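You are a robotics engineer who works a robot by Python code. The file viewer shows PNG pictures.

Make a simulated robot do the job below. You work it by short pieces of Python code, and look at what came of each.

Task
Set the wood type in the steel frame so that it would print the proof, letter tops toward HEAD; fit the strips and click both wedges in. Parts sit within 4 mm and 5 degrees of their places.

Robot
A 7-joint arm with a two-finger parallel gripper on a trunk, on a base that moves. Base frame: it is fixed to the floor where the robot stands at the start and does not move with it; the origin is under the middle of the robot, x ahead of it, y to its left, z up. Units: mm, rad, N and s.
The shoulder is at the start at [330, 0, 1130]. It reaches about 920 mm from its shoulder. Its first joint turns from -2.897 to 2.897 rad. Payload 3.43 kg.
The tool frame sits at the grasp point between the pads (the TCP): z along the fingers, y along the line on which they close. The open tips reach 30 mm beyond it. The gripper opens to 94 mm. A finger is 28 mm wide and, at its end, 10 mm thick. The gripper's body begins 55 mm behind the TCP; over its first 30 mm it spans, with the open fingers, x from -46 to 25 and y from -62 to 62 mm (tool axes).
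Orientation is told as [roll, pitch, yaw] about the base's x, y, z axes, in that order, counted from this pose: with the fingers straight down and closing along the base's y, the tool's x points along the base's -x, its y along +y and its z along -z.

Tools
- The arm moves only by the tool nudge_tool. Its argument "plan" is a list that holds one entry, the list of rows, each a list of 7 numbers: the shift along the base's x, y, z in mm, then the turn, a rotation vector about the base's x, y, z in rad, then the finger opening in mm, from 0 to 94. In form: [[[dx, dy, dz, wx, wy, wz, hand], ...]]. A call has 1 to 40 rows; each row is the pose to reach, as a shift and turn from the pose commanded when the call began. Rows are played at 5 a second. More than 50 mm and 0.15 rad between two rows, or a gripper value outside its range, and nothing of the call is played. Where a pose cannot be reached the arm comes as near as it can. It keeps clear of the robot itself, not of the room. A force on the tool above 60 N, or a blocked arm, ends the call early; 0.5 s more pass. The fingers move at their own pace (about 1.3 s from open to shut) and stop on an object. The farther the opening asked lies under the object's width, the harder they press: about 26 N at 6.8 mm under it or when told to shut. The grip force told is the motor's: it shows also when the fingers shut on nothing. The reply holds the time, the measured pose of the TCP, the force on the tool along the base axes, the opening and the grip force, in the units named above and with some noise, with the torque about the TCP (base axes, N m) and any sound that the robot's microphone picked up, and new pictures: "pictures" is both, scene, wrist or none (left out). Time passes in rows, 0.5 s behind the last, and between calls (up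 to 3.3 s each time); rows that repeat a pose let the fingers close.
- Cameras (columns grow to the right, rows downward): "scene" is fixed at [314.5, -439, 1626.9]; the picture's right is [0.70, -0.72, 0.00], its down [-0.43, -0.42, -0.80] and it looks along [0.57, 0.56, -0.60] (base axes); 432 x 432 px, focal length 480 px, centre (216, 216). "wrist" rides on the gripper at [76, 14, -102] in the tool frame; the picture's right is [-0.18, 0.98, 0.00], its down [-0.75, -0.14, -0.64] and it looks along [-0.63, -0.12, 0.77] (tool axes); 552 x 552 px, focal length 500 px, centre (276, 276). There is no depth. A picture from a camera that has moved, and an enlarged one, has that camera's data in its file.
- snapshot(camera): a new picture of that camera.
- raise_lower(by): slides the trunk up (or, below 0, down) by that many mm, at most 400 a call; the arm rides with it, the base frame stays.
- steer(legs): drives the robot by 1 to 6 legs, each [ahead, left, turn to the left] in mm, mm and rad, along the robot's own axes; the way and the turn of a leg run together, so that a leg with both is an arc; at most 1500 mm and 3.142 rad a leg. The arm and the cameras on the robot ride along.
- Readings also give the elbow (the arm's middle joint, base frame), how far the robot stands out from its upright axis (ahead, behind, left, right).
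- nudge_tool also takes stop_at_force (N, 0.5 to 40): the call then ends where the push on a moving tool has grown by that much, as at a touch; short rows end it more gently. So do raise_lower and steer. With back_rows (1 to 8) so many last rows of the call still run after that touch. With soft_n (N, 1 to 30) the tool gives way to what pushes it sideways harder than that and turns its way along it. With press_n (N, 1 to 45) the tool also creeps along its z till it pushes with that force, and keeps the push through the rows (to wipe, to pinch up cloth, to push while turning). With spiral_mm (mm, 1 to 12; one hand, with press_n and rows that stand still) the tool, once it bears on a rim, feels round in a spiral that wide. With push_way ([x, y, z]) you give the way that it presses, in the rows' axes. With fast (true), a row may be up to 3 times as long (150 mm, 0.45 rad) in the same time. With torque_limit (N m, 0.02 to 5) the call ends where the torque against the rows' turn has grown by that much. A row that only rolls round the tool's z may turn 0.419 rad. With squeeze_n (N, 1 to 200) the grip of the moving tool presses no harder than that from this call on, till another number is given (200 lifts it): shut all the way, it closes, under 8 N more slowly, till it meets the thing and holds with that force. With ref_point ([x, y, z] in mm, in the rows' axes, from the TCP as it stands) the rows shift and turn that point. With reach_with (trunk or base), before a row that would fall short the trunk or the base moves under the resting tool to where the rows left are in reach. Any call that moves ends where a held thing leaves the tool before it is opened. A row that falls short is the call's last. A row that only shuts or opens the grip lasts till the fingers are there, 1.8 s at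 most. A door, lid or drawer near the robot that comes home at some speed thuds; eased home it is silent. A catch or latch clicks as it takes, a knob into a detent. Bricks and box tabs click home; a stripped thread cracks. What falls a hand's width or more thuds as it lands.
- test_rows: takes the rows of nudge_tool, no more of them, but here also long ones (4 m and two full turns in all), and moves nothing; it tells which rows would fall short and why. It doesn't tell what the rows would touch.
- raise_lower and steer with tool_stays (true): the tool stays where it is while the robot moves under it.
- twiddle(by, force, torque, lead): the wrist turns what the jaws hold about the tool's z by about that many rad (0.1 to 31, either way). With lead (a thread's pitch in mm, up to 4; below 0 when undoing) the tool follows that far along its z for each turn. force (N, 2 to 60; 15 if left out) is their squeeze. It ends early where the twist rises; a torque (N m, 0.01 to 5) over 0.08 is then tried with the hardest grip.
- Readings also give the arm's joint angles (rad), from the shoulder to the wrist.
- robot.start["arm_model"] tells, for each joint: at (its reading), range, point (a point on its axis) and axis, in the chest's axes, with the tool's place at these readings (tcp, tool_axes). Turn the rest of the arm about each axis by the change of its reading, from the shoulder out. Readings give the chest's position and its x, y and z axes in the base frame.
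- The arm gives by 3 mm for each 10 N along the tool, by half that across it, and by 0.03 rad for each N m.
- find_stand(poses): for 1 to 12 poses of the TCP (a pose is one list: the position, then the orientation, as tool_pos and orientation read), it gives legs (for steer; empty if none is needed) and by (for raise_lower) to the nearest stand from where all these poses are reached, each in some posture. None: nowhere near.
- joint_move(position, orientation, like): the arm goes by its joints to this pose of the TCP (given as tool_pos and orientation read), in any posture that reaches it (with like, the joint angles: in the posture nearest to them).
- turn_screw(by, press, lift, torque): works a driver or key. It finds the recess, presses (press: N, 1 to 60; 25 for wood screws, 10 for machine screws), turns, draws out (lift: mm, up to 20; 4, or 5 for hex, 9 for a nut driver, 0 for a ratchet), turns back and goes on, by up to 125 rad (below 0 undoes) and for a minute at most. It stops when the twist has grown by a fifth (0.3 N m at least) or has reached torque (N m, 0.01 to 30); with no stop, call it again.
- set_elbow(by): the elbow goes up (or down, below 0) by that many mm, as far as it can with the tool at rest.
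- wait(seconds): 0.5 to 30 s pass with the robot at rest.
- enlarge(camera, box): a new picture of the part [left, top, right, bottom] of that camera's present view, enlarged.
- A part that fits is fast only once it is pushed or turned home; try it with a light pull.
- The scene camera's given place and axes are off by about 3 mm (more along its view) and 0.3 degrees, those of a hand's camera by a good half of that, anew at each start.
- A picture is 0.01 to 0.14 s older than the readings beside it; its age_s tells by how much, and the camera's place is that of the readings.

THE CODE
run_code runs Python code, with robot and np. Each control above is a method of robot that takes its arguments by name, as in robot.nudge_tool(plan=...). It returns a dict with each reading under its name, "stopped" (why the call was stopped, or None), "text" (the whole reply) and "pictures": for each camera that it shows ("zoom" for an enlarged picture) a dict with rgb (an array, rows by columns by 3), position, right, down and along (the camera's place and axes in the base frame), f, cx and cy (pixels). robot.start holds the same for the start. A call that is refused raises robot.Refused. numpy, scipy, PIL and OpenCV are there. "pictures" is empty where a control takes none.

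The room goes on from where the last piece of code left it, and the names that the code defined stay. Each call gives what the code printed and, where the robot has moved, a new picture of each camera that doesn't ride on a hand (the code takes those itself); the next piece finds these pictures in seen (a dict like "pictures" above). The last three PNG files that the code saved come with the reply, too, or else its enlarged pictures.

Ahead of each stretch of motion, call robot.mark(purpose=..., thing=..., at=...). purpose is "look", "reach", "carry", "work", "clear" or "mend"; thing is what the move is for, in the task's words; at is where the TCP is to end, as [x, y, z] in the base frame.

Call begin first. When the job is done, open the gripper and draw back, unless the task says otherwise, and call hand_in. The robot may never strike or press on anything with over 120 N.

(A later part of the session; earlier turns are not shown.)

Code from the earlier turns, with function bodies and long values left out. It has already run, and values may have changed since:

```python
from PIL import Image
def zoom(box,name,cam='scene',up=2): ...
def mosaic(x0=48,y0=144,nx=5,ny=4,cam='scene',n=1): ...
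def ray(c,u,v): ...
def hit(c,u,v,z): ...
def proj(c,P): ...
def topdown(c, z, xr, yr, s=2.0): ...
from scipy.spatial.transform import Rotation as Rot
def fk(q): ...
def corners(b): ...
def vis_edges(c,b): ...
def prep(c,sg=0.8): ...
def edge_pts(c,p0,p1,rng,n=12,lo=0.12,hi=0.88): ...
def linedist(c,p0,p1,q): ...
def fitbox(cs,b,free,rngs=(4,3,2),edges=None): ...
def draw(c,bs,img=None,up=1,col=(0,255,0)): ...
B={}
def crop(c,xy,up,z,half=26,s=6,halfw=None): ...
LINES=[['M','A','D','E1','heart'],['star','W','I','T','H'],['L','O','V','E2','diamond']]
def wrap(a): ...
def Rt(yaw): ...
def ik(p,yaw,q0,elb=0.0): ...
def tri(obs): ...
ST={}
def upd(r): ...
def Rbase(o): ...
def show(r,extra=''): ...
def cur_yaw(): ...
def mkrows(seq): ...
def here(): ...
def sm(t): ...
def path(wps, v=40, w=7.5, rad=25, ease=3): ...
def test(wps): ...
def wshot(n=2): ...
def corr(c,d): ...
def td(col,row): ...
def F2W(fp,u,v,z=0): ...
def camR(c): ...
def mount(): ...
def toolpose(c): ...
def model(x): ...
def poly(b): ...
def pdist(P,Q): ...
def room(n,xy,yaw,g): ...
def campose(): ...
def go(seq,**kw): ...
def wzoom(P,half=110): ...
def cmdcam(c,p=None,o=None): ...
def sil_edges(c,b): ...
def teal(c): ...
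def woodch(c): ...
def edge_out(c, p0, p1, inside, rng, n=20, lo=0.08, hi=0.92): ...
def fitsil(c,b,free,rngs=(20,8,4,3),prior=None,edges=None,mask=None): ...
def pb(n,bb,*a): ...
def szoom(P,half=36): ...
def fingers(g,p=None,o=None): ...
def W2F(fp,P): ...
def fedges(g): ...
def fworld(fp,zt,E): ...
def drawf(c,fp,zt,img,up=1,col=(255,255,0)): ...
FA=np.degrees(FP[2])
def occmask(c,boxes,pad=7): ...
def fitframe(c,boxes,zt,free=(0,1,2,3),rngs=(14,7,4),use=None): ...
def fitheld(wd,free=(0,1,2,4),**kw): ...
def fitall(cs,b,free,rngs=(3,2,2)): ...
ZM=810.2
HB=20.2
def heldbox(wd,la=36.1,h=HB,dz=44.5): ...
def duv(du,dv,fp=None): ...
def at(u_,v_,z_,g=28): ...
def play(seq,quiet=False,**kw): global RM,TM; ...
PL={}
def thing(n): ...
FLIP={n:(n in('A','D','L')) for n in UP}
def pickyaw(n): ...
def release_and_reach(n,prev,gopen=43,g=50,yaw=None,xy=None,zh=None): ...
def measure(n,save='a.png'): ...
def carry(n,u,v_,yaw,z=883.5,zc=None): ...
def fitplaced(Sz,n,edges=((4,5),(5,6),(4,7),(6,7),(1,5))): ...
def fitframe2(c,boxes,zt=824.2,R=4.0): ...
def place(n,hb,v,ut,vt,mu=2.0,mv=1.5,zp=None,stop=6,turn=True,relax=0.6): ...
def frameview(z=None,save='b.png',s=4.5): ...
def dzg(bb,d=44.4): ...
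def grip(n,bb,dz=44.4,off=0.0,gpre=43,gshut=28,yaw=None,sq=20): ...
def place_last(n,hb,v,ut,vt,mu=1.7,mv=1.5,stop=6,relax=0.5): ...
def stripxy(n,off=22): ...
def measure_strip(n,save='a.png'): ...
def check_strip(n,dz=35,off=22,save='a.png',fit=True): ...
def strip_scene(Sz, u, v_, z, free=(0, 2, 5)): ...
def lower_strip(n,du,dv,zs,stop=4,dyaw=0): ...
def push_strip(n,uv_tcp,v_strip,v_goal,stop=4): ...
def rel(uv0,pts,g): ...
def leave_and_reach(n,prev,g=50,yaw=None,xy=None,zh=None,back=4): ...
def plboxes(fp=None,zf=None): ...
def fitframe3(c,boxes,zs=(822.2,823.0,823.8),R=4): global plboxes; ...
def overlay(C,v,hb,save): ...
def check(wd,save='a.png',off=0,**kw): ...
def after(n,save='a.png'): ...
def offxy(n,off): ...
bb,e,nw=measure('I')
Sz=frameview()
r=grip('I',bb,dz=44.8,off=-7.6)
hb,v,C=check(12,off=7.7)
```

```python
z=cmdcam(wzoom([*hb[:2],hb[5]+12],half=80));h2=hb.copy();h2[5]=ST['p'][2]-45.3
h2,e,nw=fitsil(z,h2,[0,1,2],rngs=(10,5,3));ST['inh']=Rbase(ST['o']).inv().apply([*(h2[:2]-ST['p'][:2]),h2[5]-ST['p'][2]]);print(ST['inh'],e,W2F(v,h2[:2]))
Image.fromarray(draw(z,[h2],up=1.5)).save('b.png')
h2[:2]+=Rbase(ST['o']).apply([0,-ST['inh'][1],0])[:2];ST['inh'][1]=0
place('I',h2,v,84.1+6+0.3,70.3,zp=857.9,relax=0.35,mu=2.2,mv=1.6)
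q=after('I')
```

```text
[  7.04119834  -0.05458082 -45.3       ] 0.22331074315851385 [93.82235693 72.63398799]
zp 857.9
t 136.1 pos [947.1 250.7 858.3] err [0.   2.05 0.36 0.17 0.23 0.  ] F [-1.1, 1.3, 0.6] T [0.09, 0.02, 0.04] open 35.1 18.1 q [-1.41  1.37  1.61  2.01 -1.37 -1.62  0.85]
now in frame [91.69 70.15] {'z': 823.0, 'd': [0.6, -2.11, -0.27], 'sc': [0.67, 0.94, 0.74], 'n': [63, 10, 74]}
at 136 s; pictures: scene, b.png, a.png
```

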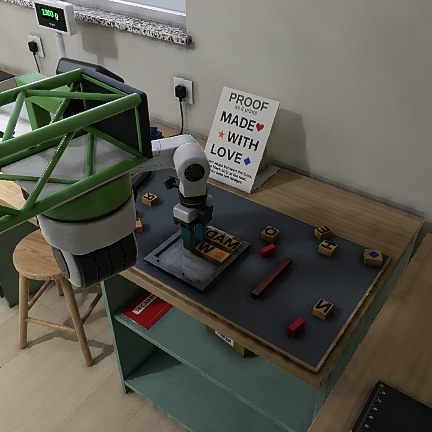

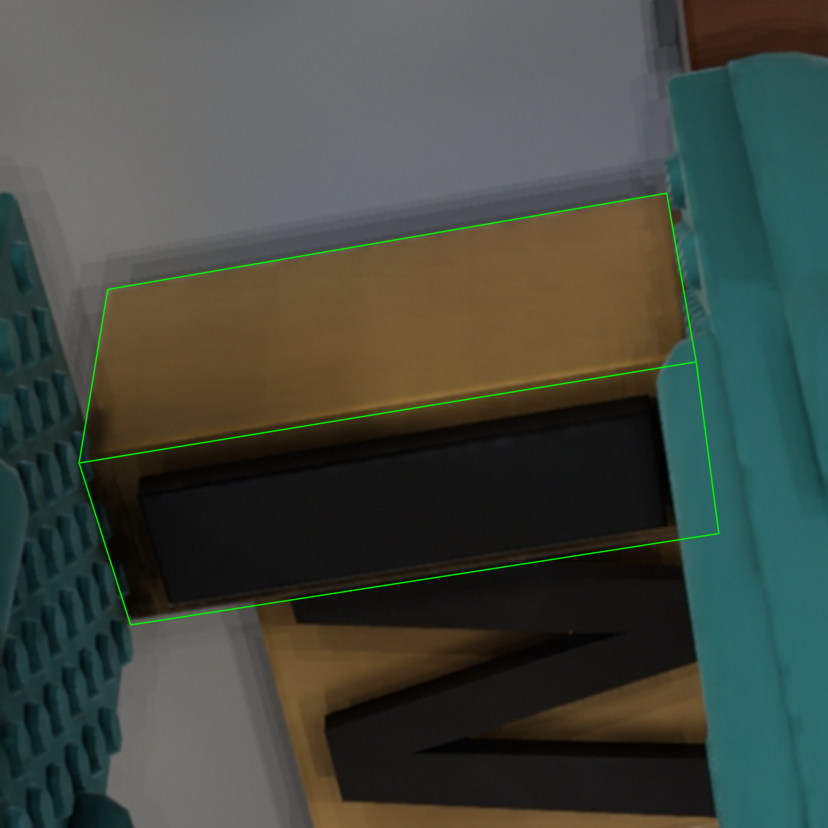

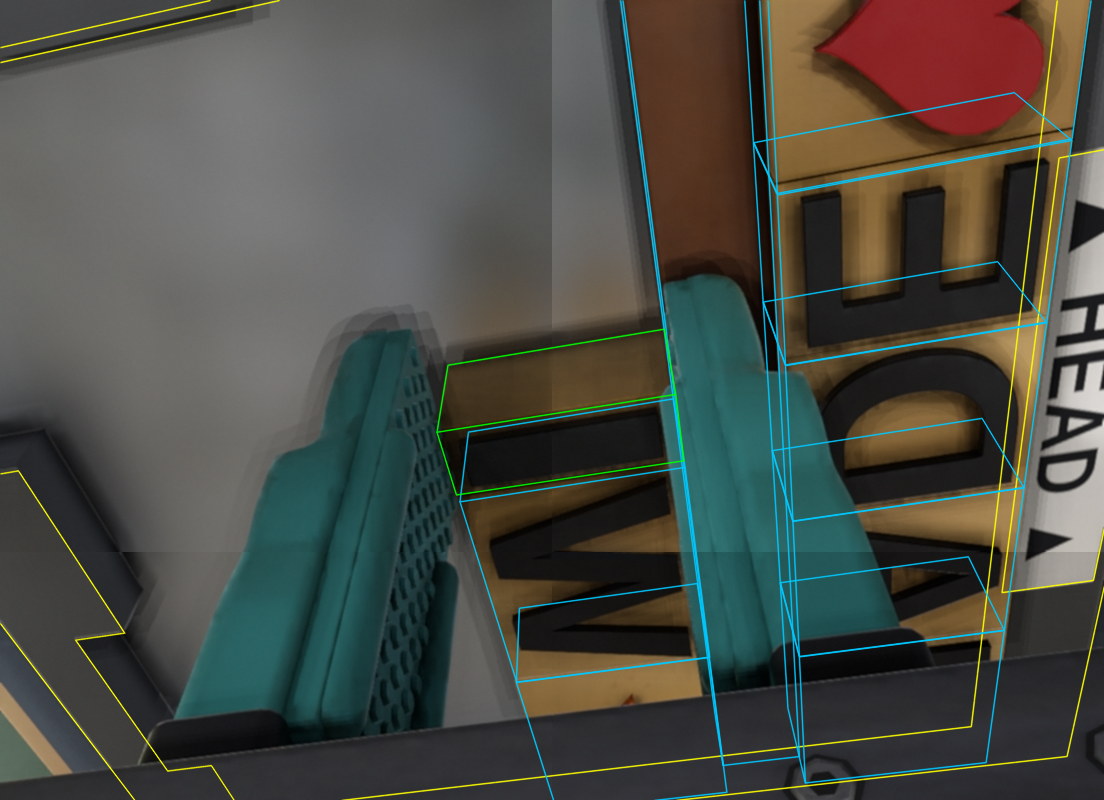

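```python
PL['I']=(90.8,70.2,36,12,HB)
release_and_reach('T','I',gopen=41,xy=offxy('T',-1))
bb,e,nw=measure('T')
Sz=frameview()
print(np.round(fitplaced(Sz,'I'),2))
```

```text
t 140.3 pos [899.2 569.1 880.4] err [ 0.5   1.41  0.39 -0.07  0.47  0.34] F [-0.2, 0.5, -0.2] T [0.0, -0.01, 0.01] open 50.0 0.1 q [-1.7   1.48  1.56  1.34 -1.47 -1.57  2.2 ]
T [898.75 565.63] -15.39 [ 36.1   26.77 810.01  20.2 ] [  0.23 120.  ]
   moved [ 0.3  -1.11] -0.44
[90.46 70.53  1.42]
at 140 s; pictures: scene, a.png, b.png
```

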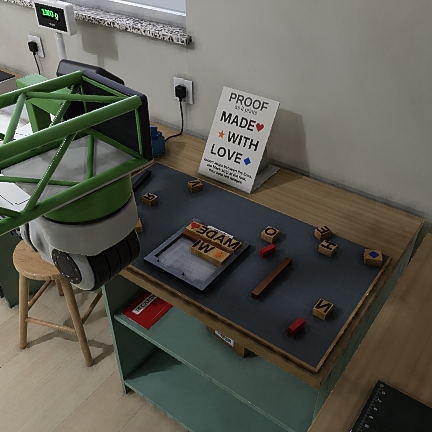

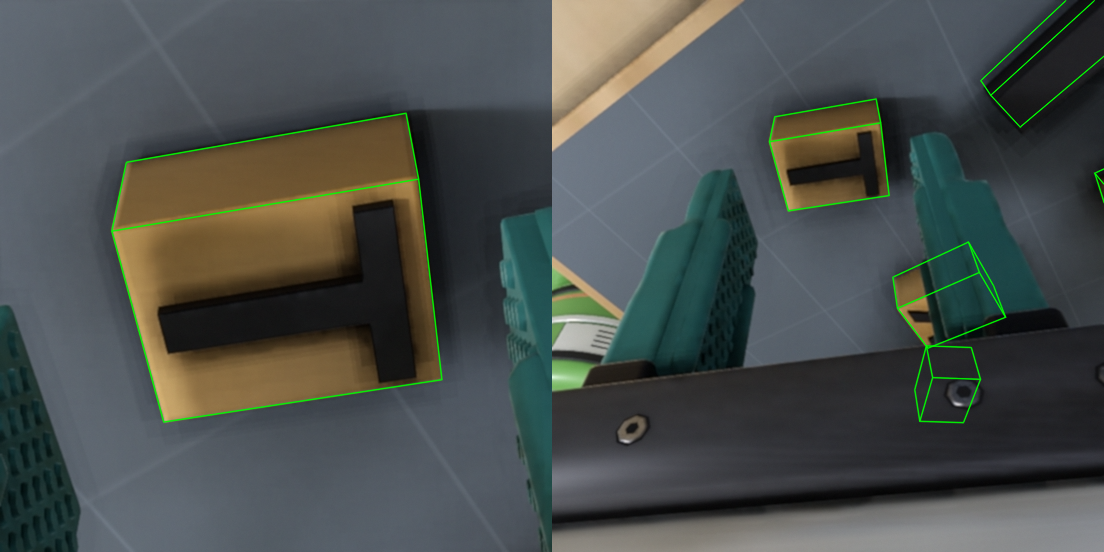

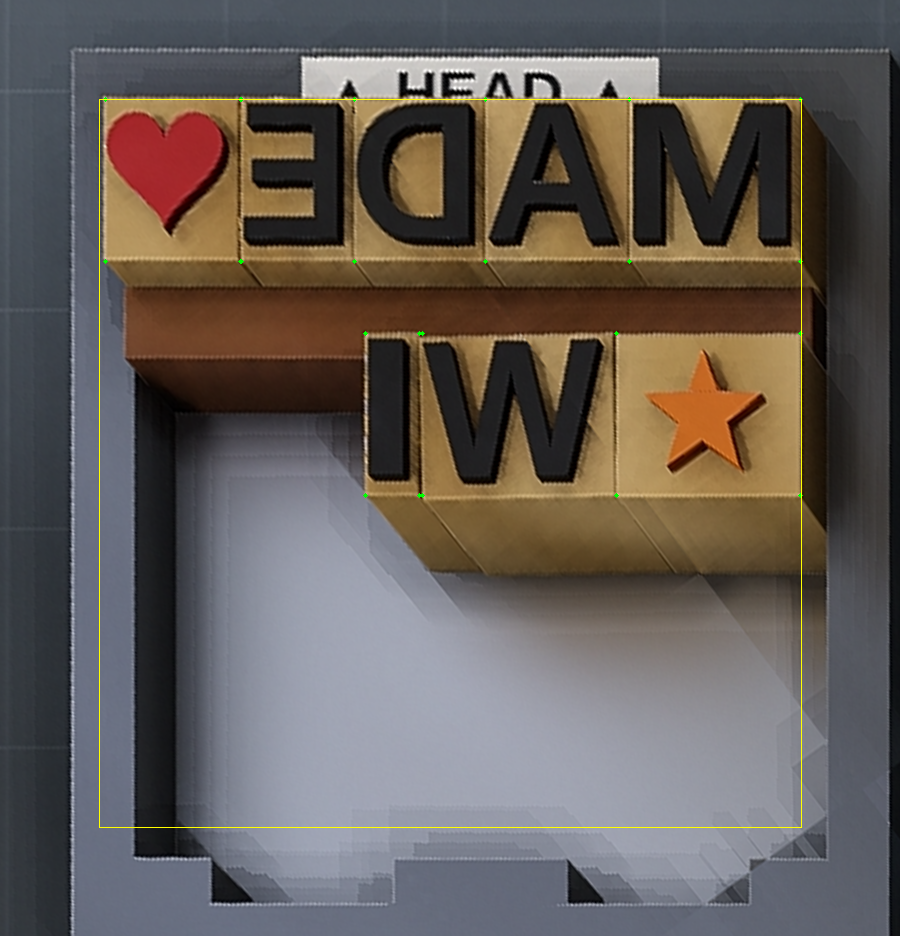

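```python
PL['I']=(90.4,70.3,36,12,HB)
ST['o']=(Rot.from_rotvec(np.radians([0,0.15,0.2]))*Rbase(ST['o'])).as_euler('xyz');bb[2]+=np.radians(0.2)
r=grip('T',bb,dz=44.8,off=-1.0)
assert 33<r['opening']<37
carry('T',96.4+13.5+1+2,71.5,FA-90)
hb,v,C=check(27,off=1)
```

```text
t 141.9 pos [898.7 567.  854.8] err [-0.51 -0.27 -0.33 -0.12 -0.22  0.1 ] F [-0.7, -0.4, 1.2] T [-0.02, 0.01, -0.01] open 35.1 18.3 q [-1.71  1.43  1.57  1.34 -1.44 -1.53  2.21]
t 145.0 pos [943.2 265.4 882.8] err [ 0.06  0.67 -0.74 -0.14 -0.18  0.03] F [-0.1, 0.2, -0.9] T [-0.01, -0.01, -0.01] open 35.2 18.1 q [-1.45  1.41  1.58  2.02 -1.42 -1.63  0.88]
held in tool [  1.73  -0.07 -45.32] e 0.49 65 | frame {'z': 823.0, 'd': [0.07, -1.37, -0.18], 'sc': [0.78, 0.93, 0.81], 'n': [197, 59, 83]}
centre in frame [112.57  71.45] yaw -0.01 bottom over floor 25.84
at 145 s; pictures: scene, a.png
```

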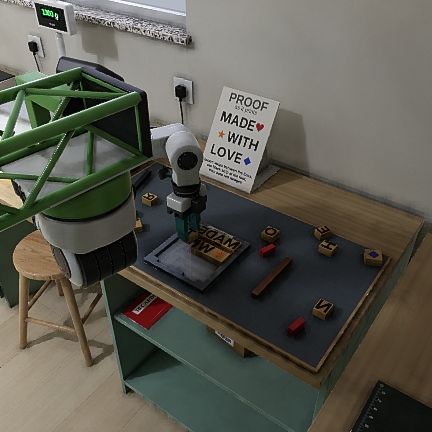

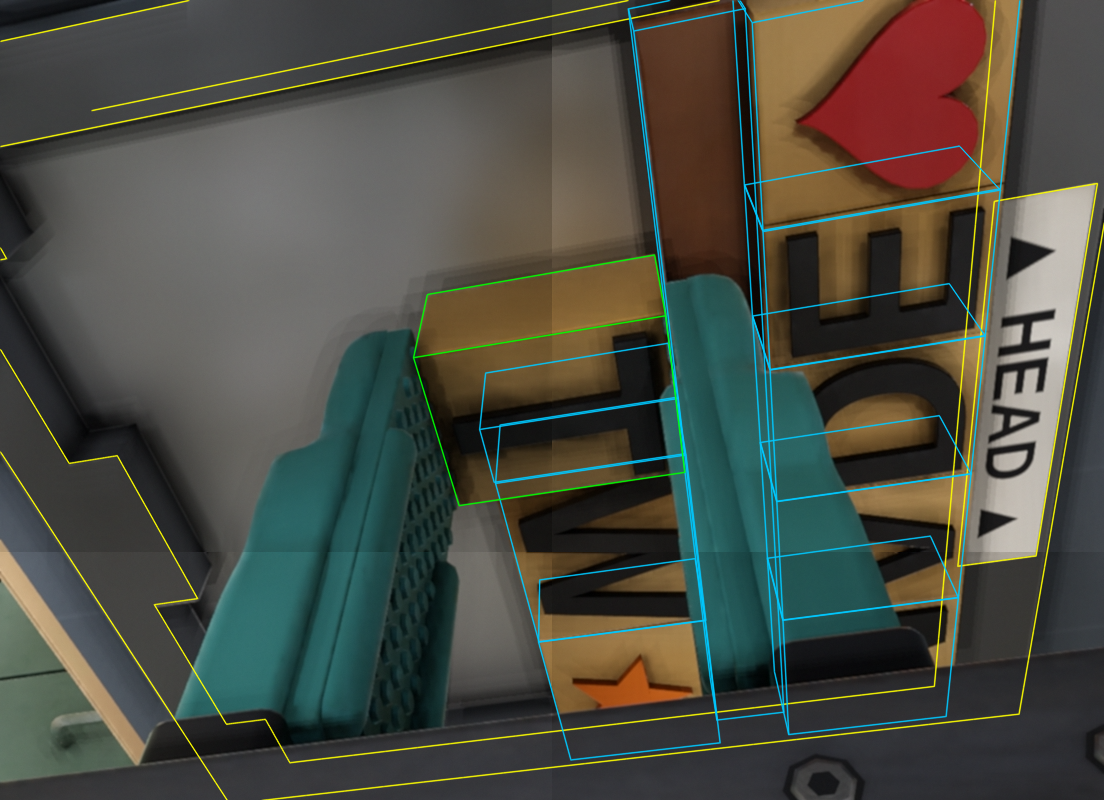

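```python
place('T',hb,v,96.2+13.5+0.1,70.3,zp=858.3,relax=0.35,mu=2.5,mv=1.6)
q=after('T')
```

```text
zp 858.3
t 147.1 pos [943.7 261.9 858.2] err [-0.96 -0.53 -0.14 -0.12 -0.09  0.02] F [-1.9, 3.3, 0.8] T [0.1, 0.07, -0.03] open 35.2 18.4 q [-1.45  1.37  1.62  2.   -1.37 -1.61  0.88]
now in frame [109.47  70.67] {'z': 823.8, 'd': [0.41, -0.77, -0.12], 'sc': [0.61, 0.7, 0.83], 'n': [104, 4, 71]}
at 147 s; pictures: scene, a.png
```

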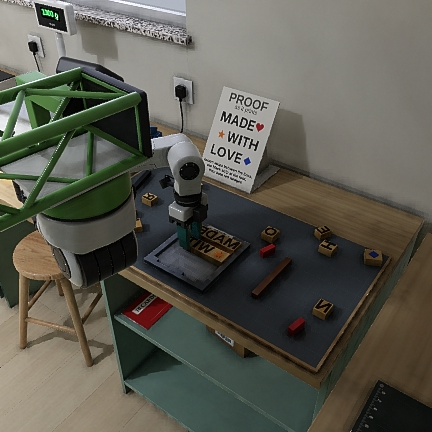

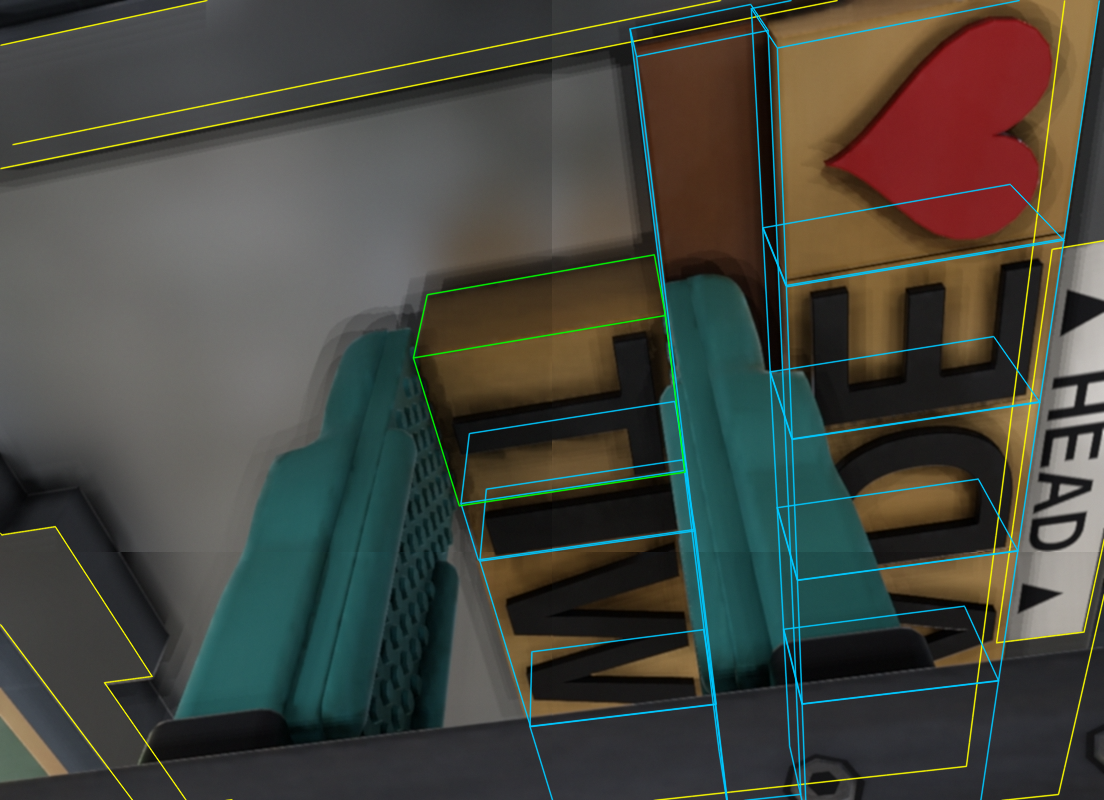

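```python
PL['T']=(109.6,70.2,36,27,HB);PL['I']=(90.1,70.2,36,12,HB)
z=szoom([*B['H'][:2],ZM+20],half=12)
def glyph(c,b,up,z,s=20):
    return crop(c,b[:2],up,z,half=20,s=s)
imH=glyph(z,B['H'],np.degrees(B['H'][2]),ZM+22.2)
z=szoom([*B['O'][:2],ZM+20],half=12);imO=glyph(z,B['O'],np.degrees(B['O'][2]),ZM+22.2)
Image.fromarray(np.hstack([imH,imO])).save('c.png')
```

```text
at 147 s; pictures: c.png
```

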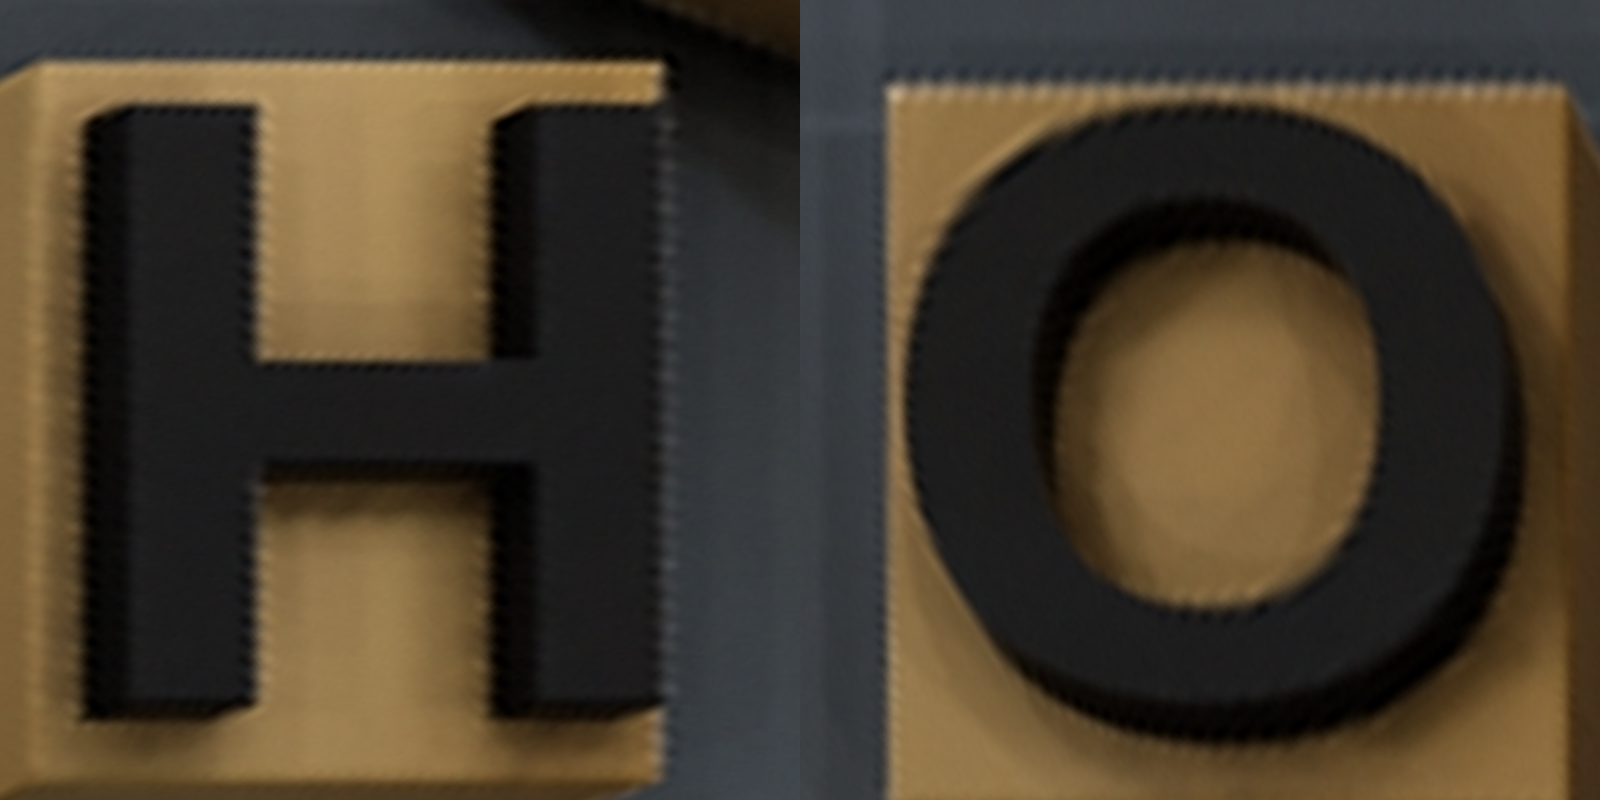

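```python
B['H'][2]-=np.pi;FLIP['H']=True;print(pickyaw('H'))
release_and_reach('H','T',gopen=41)
bb,e,nw=measure('H')
Sz=frameview()
print(np.round(fitplaced(Sz,'T'),2))
z=cmdcam(wzoom([*bb[:2],ZM+20],half=80));Image.fromarray(glyph(z,bb,np.degrees(bb[2]),bb[5]+22.2)).save('c.png')
```

```text
5.025586353781762
t 151.7 pos [1178.5    0.7  879.5] err [ 0.63  0.18 -0.52  0.27  0.24 -0.12] F [-0.4, 0.6, -0.1] T [0.01, 0.0, 0.03] open 50.1 0.1 q [-0.45  1.4   1.41  1.17 -1.35 -1.65 -0.78]
H [1176.9    -0.11] -84.72 [ 36.1   30.81 810.88  20.2 ] [  0.23 120.  ]
   moved [-1.02 -0.66] 0.25
[109.13  70.71  -0.93]
at 152 s; pictures: scene, a.png, b.png, c.png
```

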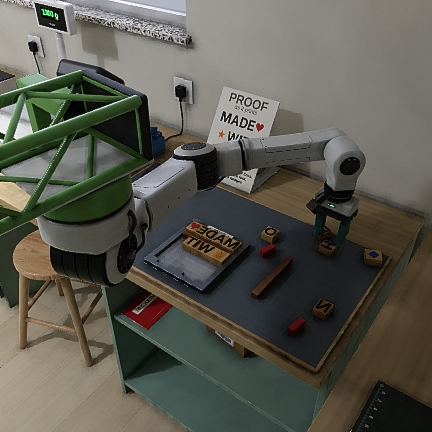

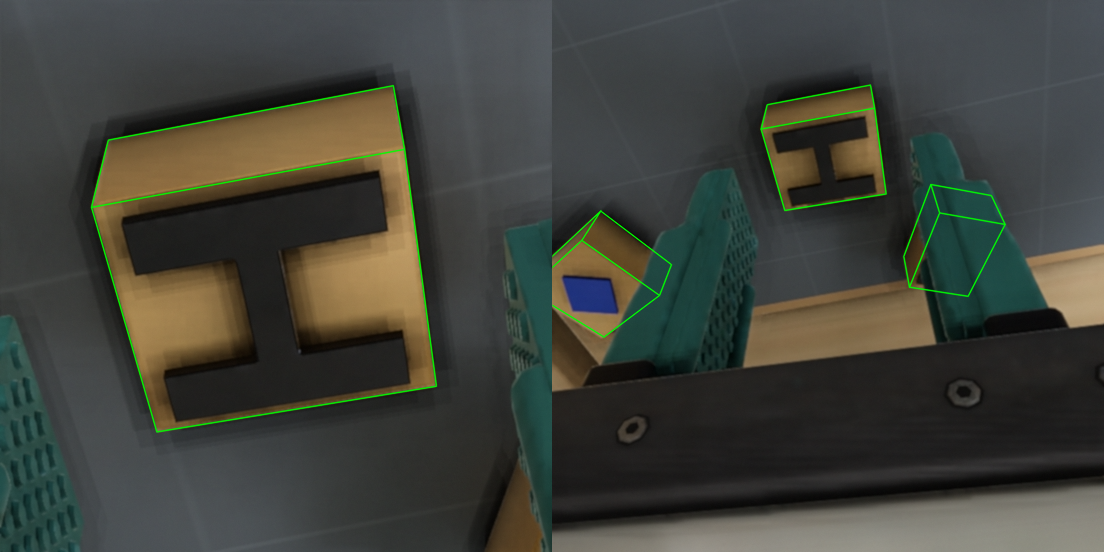

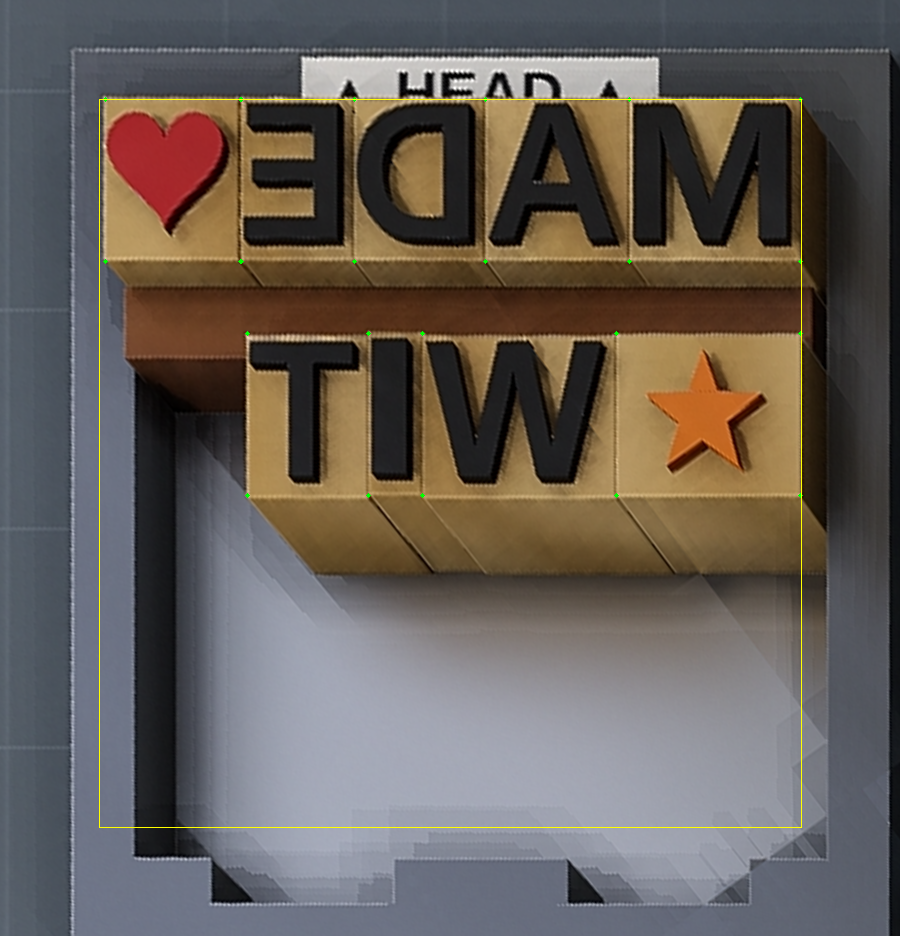

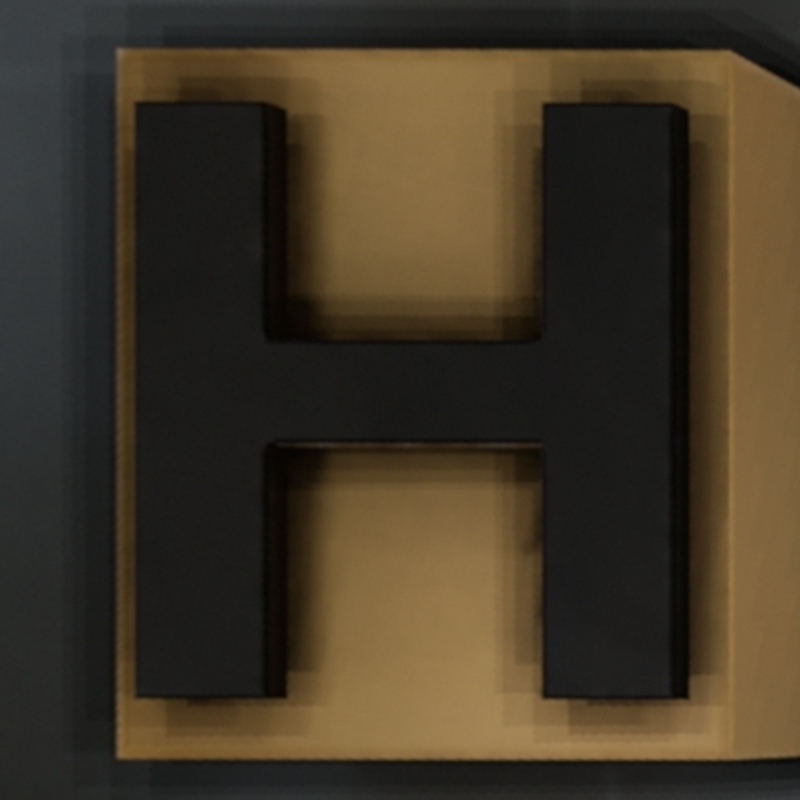

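```python
PL['T']=(109.5,70.4,36,27,HB)
r=grip('H',bb,dz=44.8,off=0.3)
assert 33<r['opening']<37
carry('H',123+15.5+0.8,71.5,FA+90)
hb,v,C=check(31)
```

```text
t 153.4 pos [1177.8    0.8  855.5] err [0.32 0.83 0.12 0.18 0.02 0.12] F [0.4, 0.4, 0.2] T [0.01, 0.02, 0.02] open 35.1 18.5 q [-0.45  1.37  1.45  1.16 -1.34 -1.6  -0.78]
t 157.3 pos [937.6 291.2 883.9] err [-1.98  0.24  0.38  0.18  0.33 -0.25] F [0.0, 0.2, 0.3] T [0.0, -0.01, 0.02] open 35.1 18.6 q [-1.5   1.36  1.53  1.98 -1.4  -1.7  -2.17]
held in tool [ -0.94  -0.04 -45.42] e 0.02 82 | frame {'z': 823.8, 'd': [1.55, -1.73, 0.42], 'sc': [0.75, 0.8, 0.83], 'n': [96, 7, 77]}
centre in frame [140.31  72.86] yaw -0.32 bottom over floor 25.0
at 157 s; pictures: scene, a.png
```

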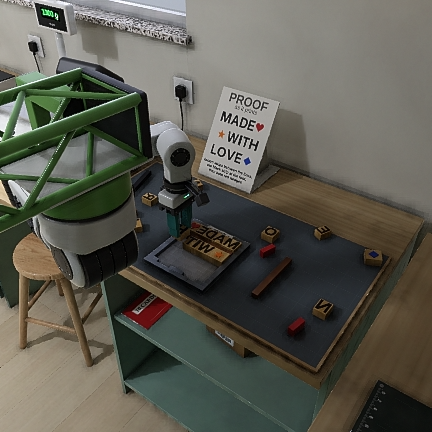

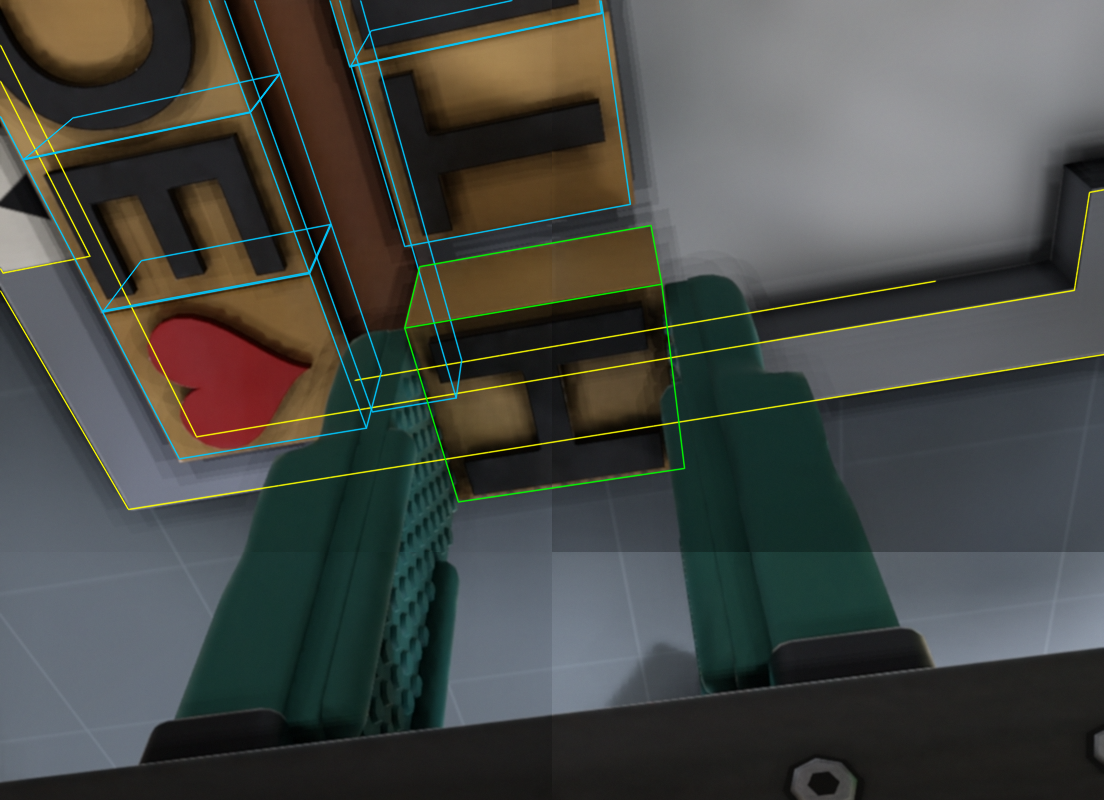

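```python
place_last('H',hb,v,139.4,70.4,mu=1.2,mv=1.6,relax=0.35)
q=after('H')
```

```text
zp 858.32
t 159.9 pos [940.6 289.8 858.8] err [-0.7  -0.65  0.51  0.12  0.45  0.02] F [-0.8, 0.2, 1.3] T [0.05, 0.02, -0.02] open 35.1 18.4 q [-1.5   1.32  1.57  1.97 -1.34 -1.67 -2.17]
now in frame [139.35  69.58] {'z': 823.8, 'd': [0.04, -1.75, 0.31], 'sc': [0.81, 0.84, 0.94], 'n': [87, 2, 52]}
at 160 s; pictures: scene, a.png
```

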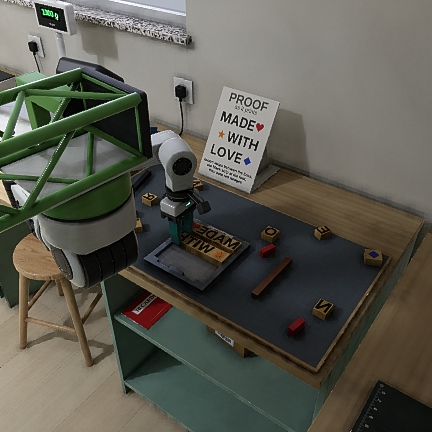

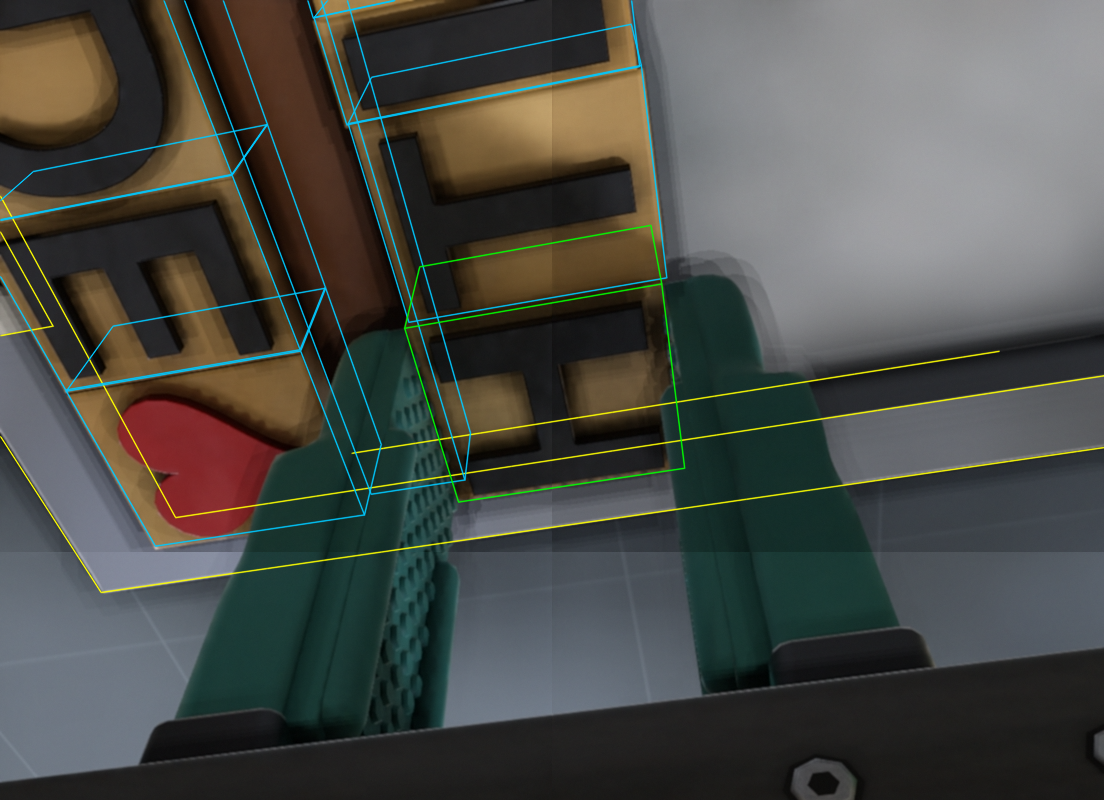

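```python
PL['H']=(139.3,70.1,36,31,HB)
ST['o']=(Rot.from_rotvec(np.radians([0.08,0.15,0]))*Rbase(ST['o'])).as_euler('xyz')
release_and_reach('b2','H',gopen=41,g=32,yaw=np.degrees(B['b2'][2]),xy=stripxy('b2'),zh=872)
bb=measure_strip('b2')
Sz=frameview()
for n in LINES[1]: print(n,np.round(fitplaced(Sz,n),2))
```

```text
t 165.3 pos [1022.4   42.   873.3] err [-0.76  0.65  1.25 -0.27  0.1   0.03] F [-0.3, 0.6, -0.1] T [-0.04, -0.01, 0.01] open 32.5 0.0 q [-0.8   1.4   1.57  1.84 -1.41 -1.62 -1.14]
b2 [1004.1    38.61] 6.53 [154.1   15.9  806.54  13.43] [ 0.32 69.  ]
   moved [ 2.77 -0.31] 0.3
star [20.39 70.25  0.06]
W [62.55 70.92  0.11]
I [89.61 70.25 -0.19]
T [109.04  70.68  -0.34]
H [138.3   70.23  -0.62]
at 165 s; pictures: scene, a.png, b.png
```

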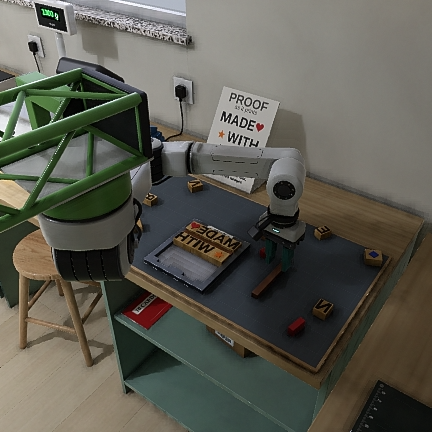

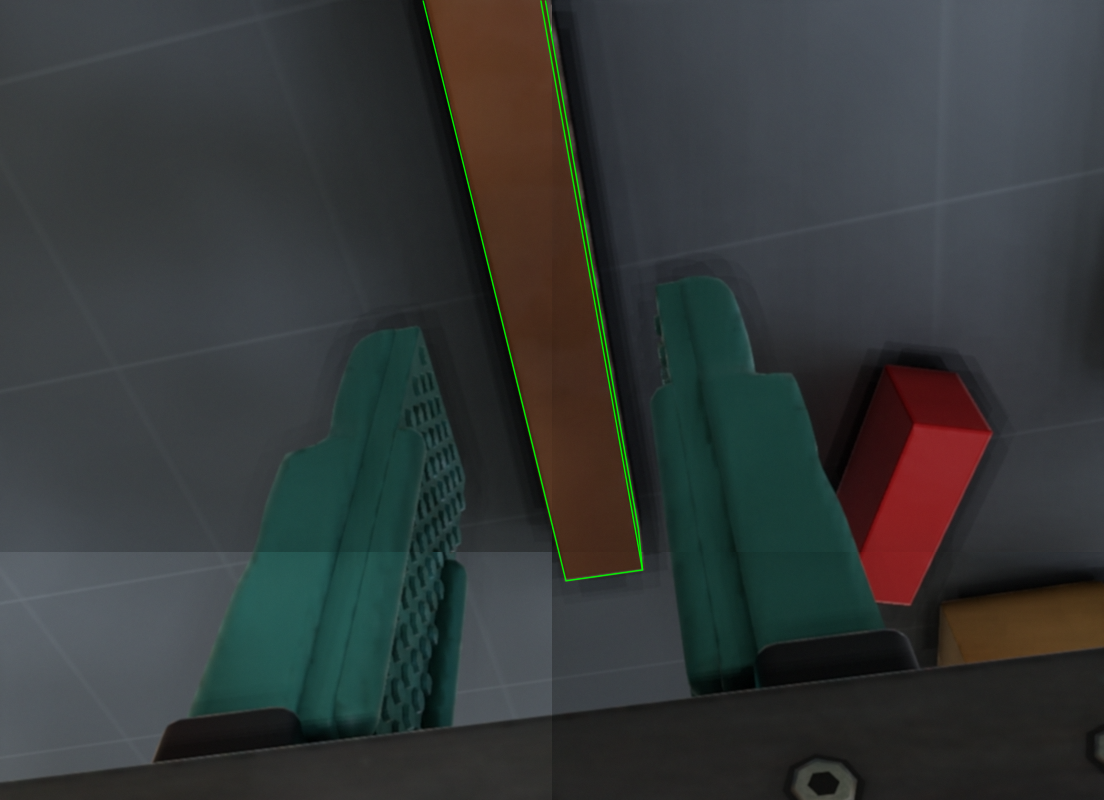

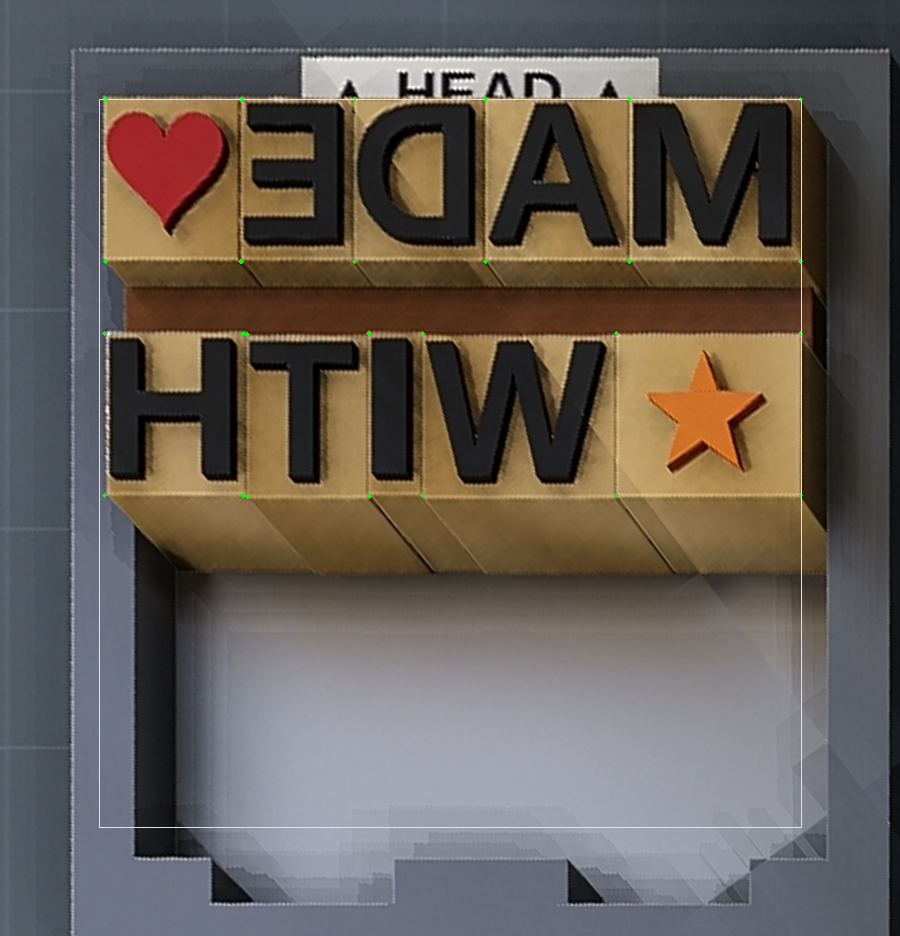

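```python
PL['H']=(138.7,70.2,36,31,HB)
C=cmdcam(wshot(2));b=B['b2'].copy();b[5]=809.9
bb,e,nw=fitsil(C,b,[0,1,2],rngs=(20,10,5,3),mask=lambda q:q[1]<680);pb('b2',bb,e,nw)
r=grip('b2',bb,dz=35.2,off=22,gpre=25,gshut=8,yaw=np.degrees(bb[2]))
assert 12<r['opening']<17
carry('b2',55.3,113,FA-90,z=863,zc=888)
def check_strip(n,dz=35.3,off=22,save='a.png',fit=True):
    C=cmdcam(wshot(3));a=ST['o'][2];ex=np.array([np.cos(a),np.sin(a)])
    hb=np.array([*(ST['p'][:2]-off*ex),a,154.1,15.9,ST['p'][2]-dz,13.7])
    if fit: hb,e,nw=fitsil(C,hb,[0,1,2],rngs=(20,10,5,3),mask=lambda q:q[1]<1075)
    else: e=nw=0;hb[:2]=ST['p'][:2]+Rbase(ST['o']).apply([*ST['inh'][:2],0])[:2]
    ST['inh']=Rbase(ST['o']).inv().apply([*(hb[:2]-ST['p'][:2]),hb[5]-ST['p'][2]])
    v,info=fitframe3(C,[hb])
    print('held in tool',ST['inh'].round(2),np.degrees(hb[2]-a).round(2),'e',round(e,2),round(nw),'| frame',info)
    print('centre in frame',W2F(v,hb[:2]).round(2),'yaw',round(wrap(np.degrees(hb[2]-v[2])*2+180)/2,2),'bottom over rim',round(hb[5]-v[3],2))
    overlay(C,v,hb,save);return hb,v,C
hb,v,C=check_strip('b2')
Sz=frameview(z=823.56);q=W2F(v,hb[:2])
p,bx=strip_scene(Sz,q[0],q[1],828.5);print('scene',p.round(3),'above rim',round(p[3]-823.56,2))
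```

```text
b2 [1001.11   38.8 ] 6.31 [154.1   15.9  809.9   13.43] [ 0.24 67.  ]
t 168.0 pos [1022.4   41.5  845.1] err [-0.19 -0.05 -0.44 -0.24  0.05 -0.15] F [-1.0, -0.8, 1.3] T [0.01, -0.03, -0.04] open 15.3 17.6 q [-0.8   1.37  1.61  1.83 -1.37 -1.58 -1.14]
t 172.0 pos [910.4 201.5 863.2] err [ 0.46 -0.49  0.17  0.13  0.14  0.17] F [0.8, 0.4, -0.4] T [-0.02, -0.01, 0.01] open 15.3 16.9 q [-1.39  1.39  1.65  2.18 -1.38 -1.62  0.64]
held in tool [-22.25   0.12 -35.3 ] -0.02 e 0.26 19 | frame {'z': 823.0, 'd': [-0.51, -0.41, -0.53], 'sc': [0.61, 0.77, 0.76], 'n': [129, 0, 32]}
centre in frame [ 77.86 112.42] yaw 0.28 bottom over rim 4.71
scene [ 77.183 112.424  -0.    827.171] above rim 3.61
at 172 s; pictures: scene, a.png, b.png
```

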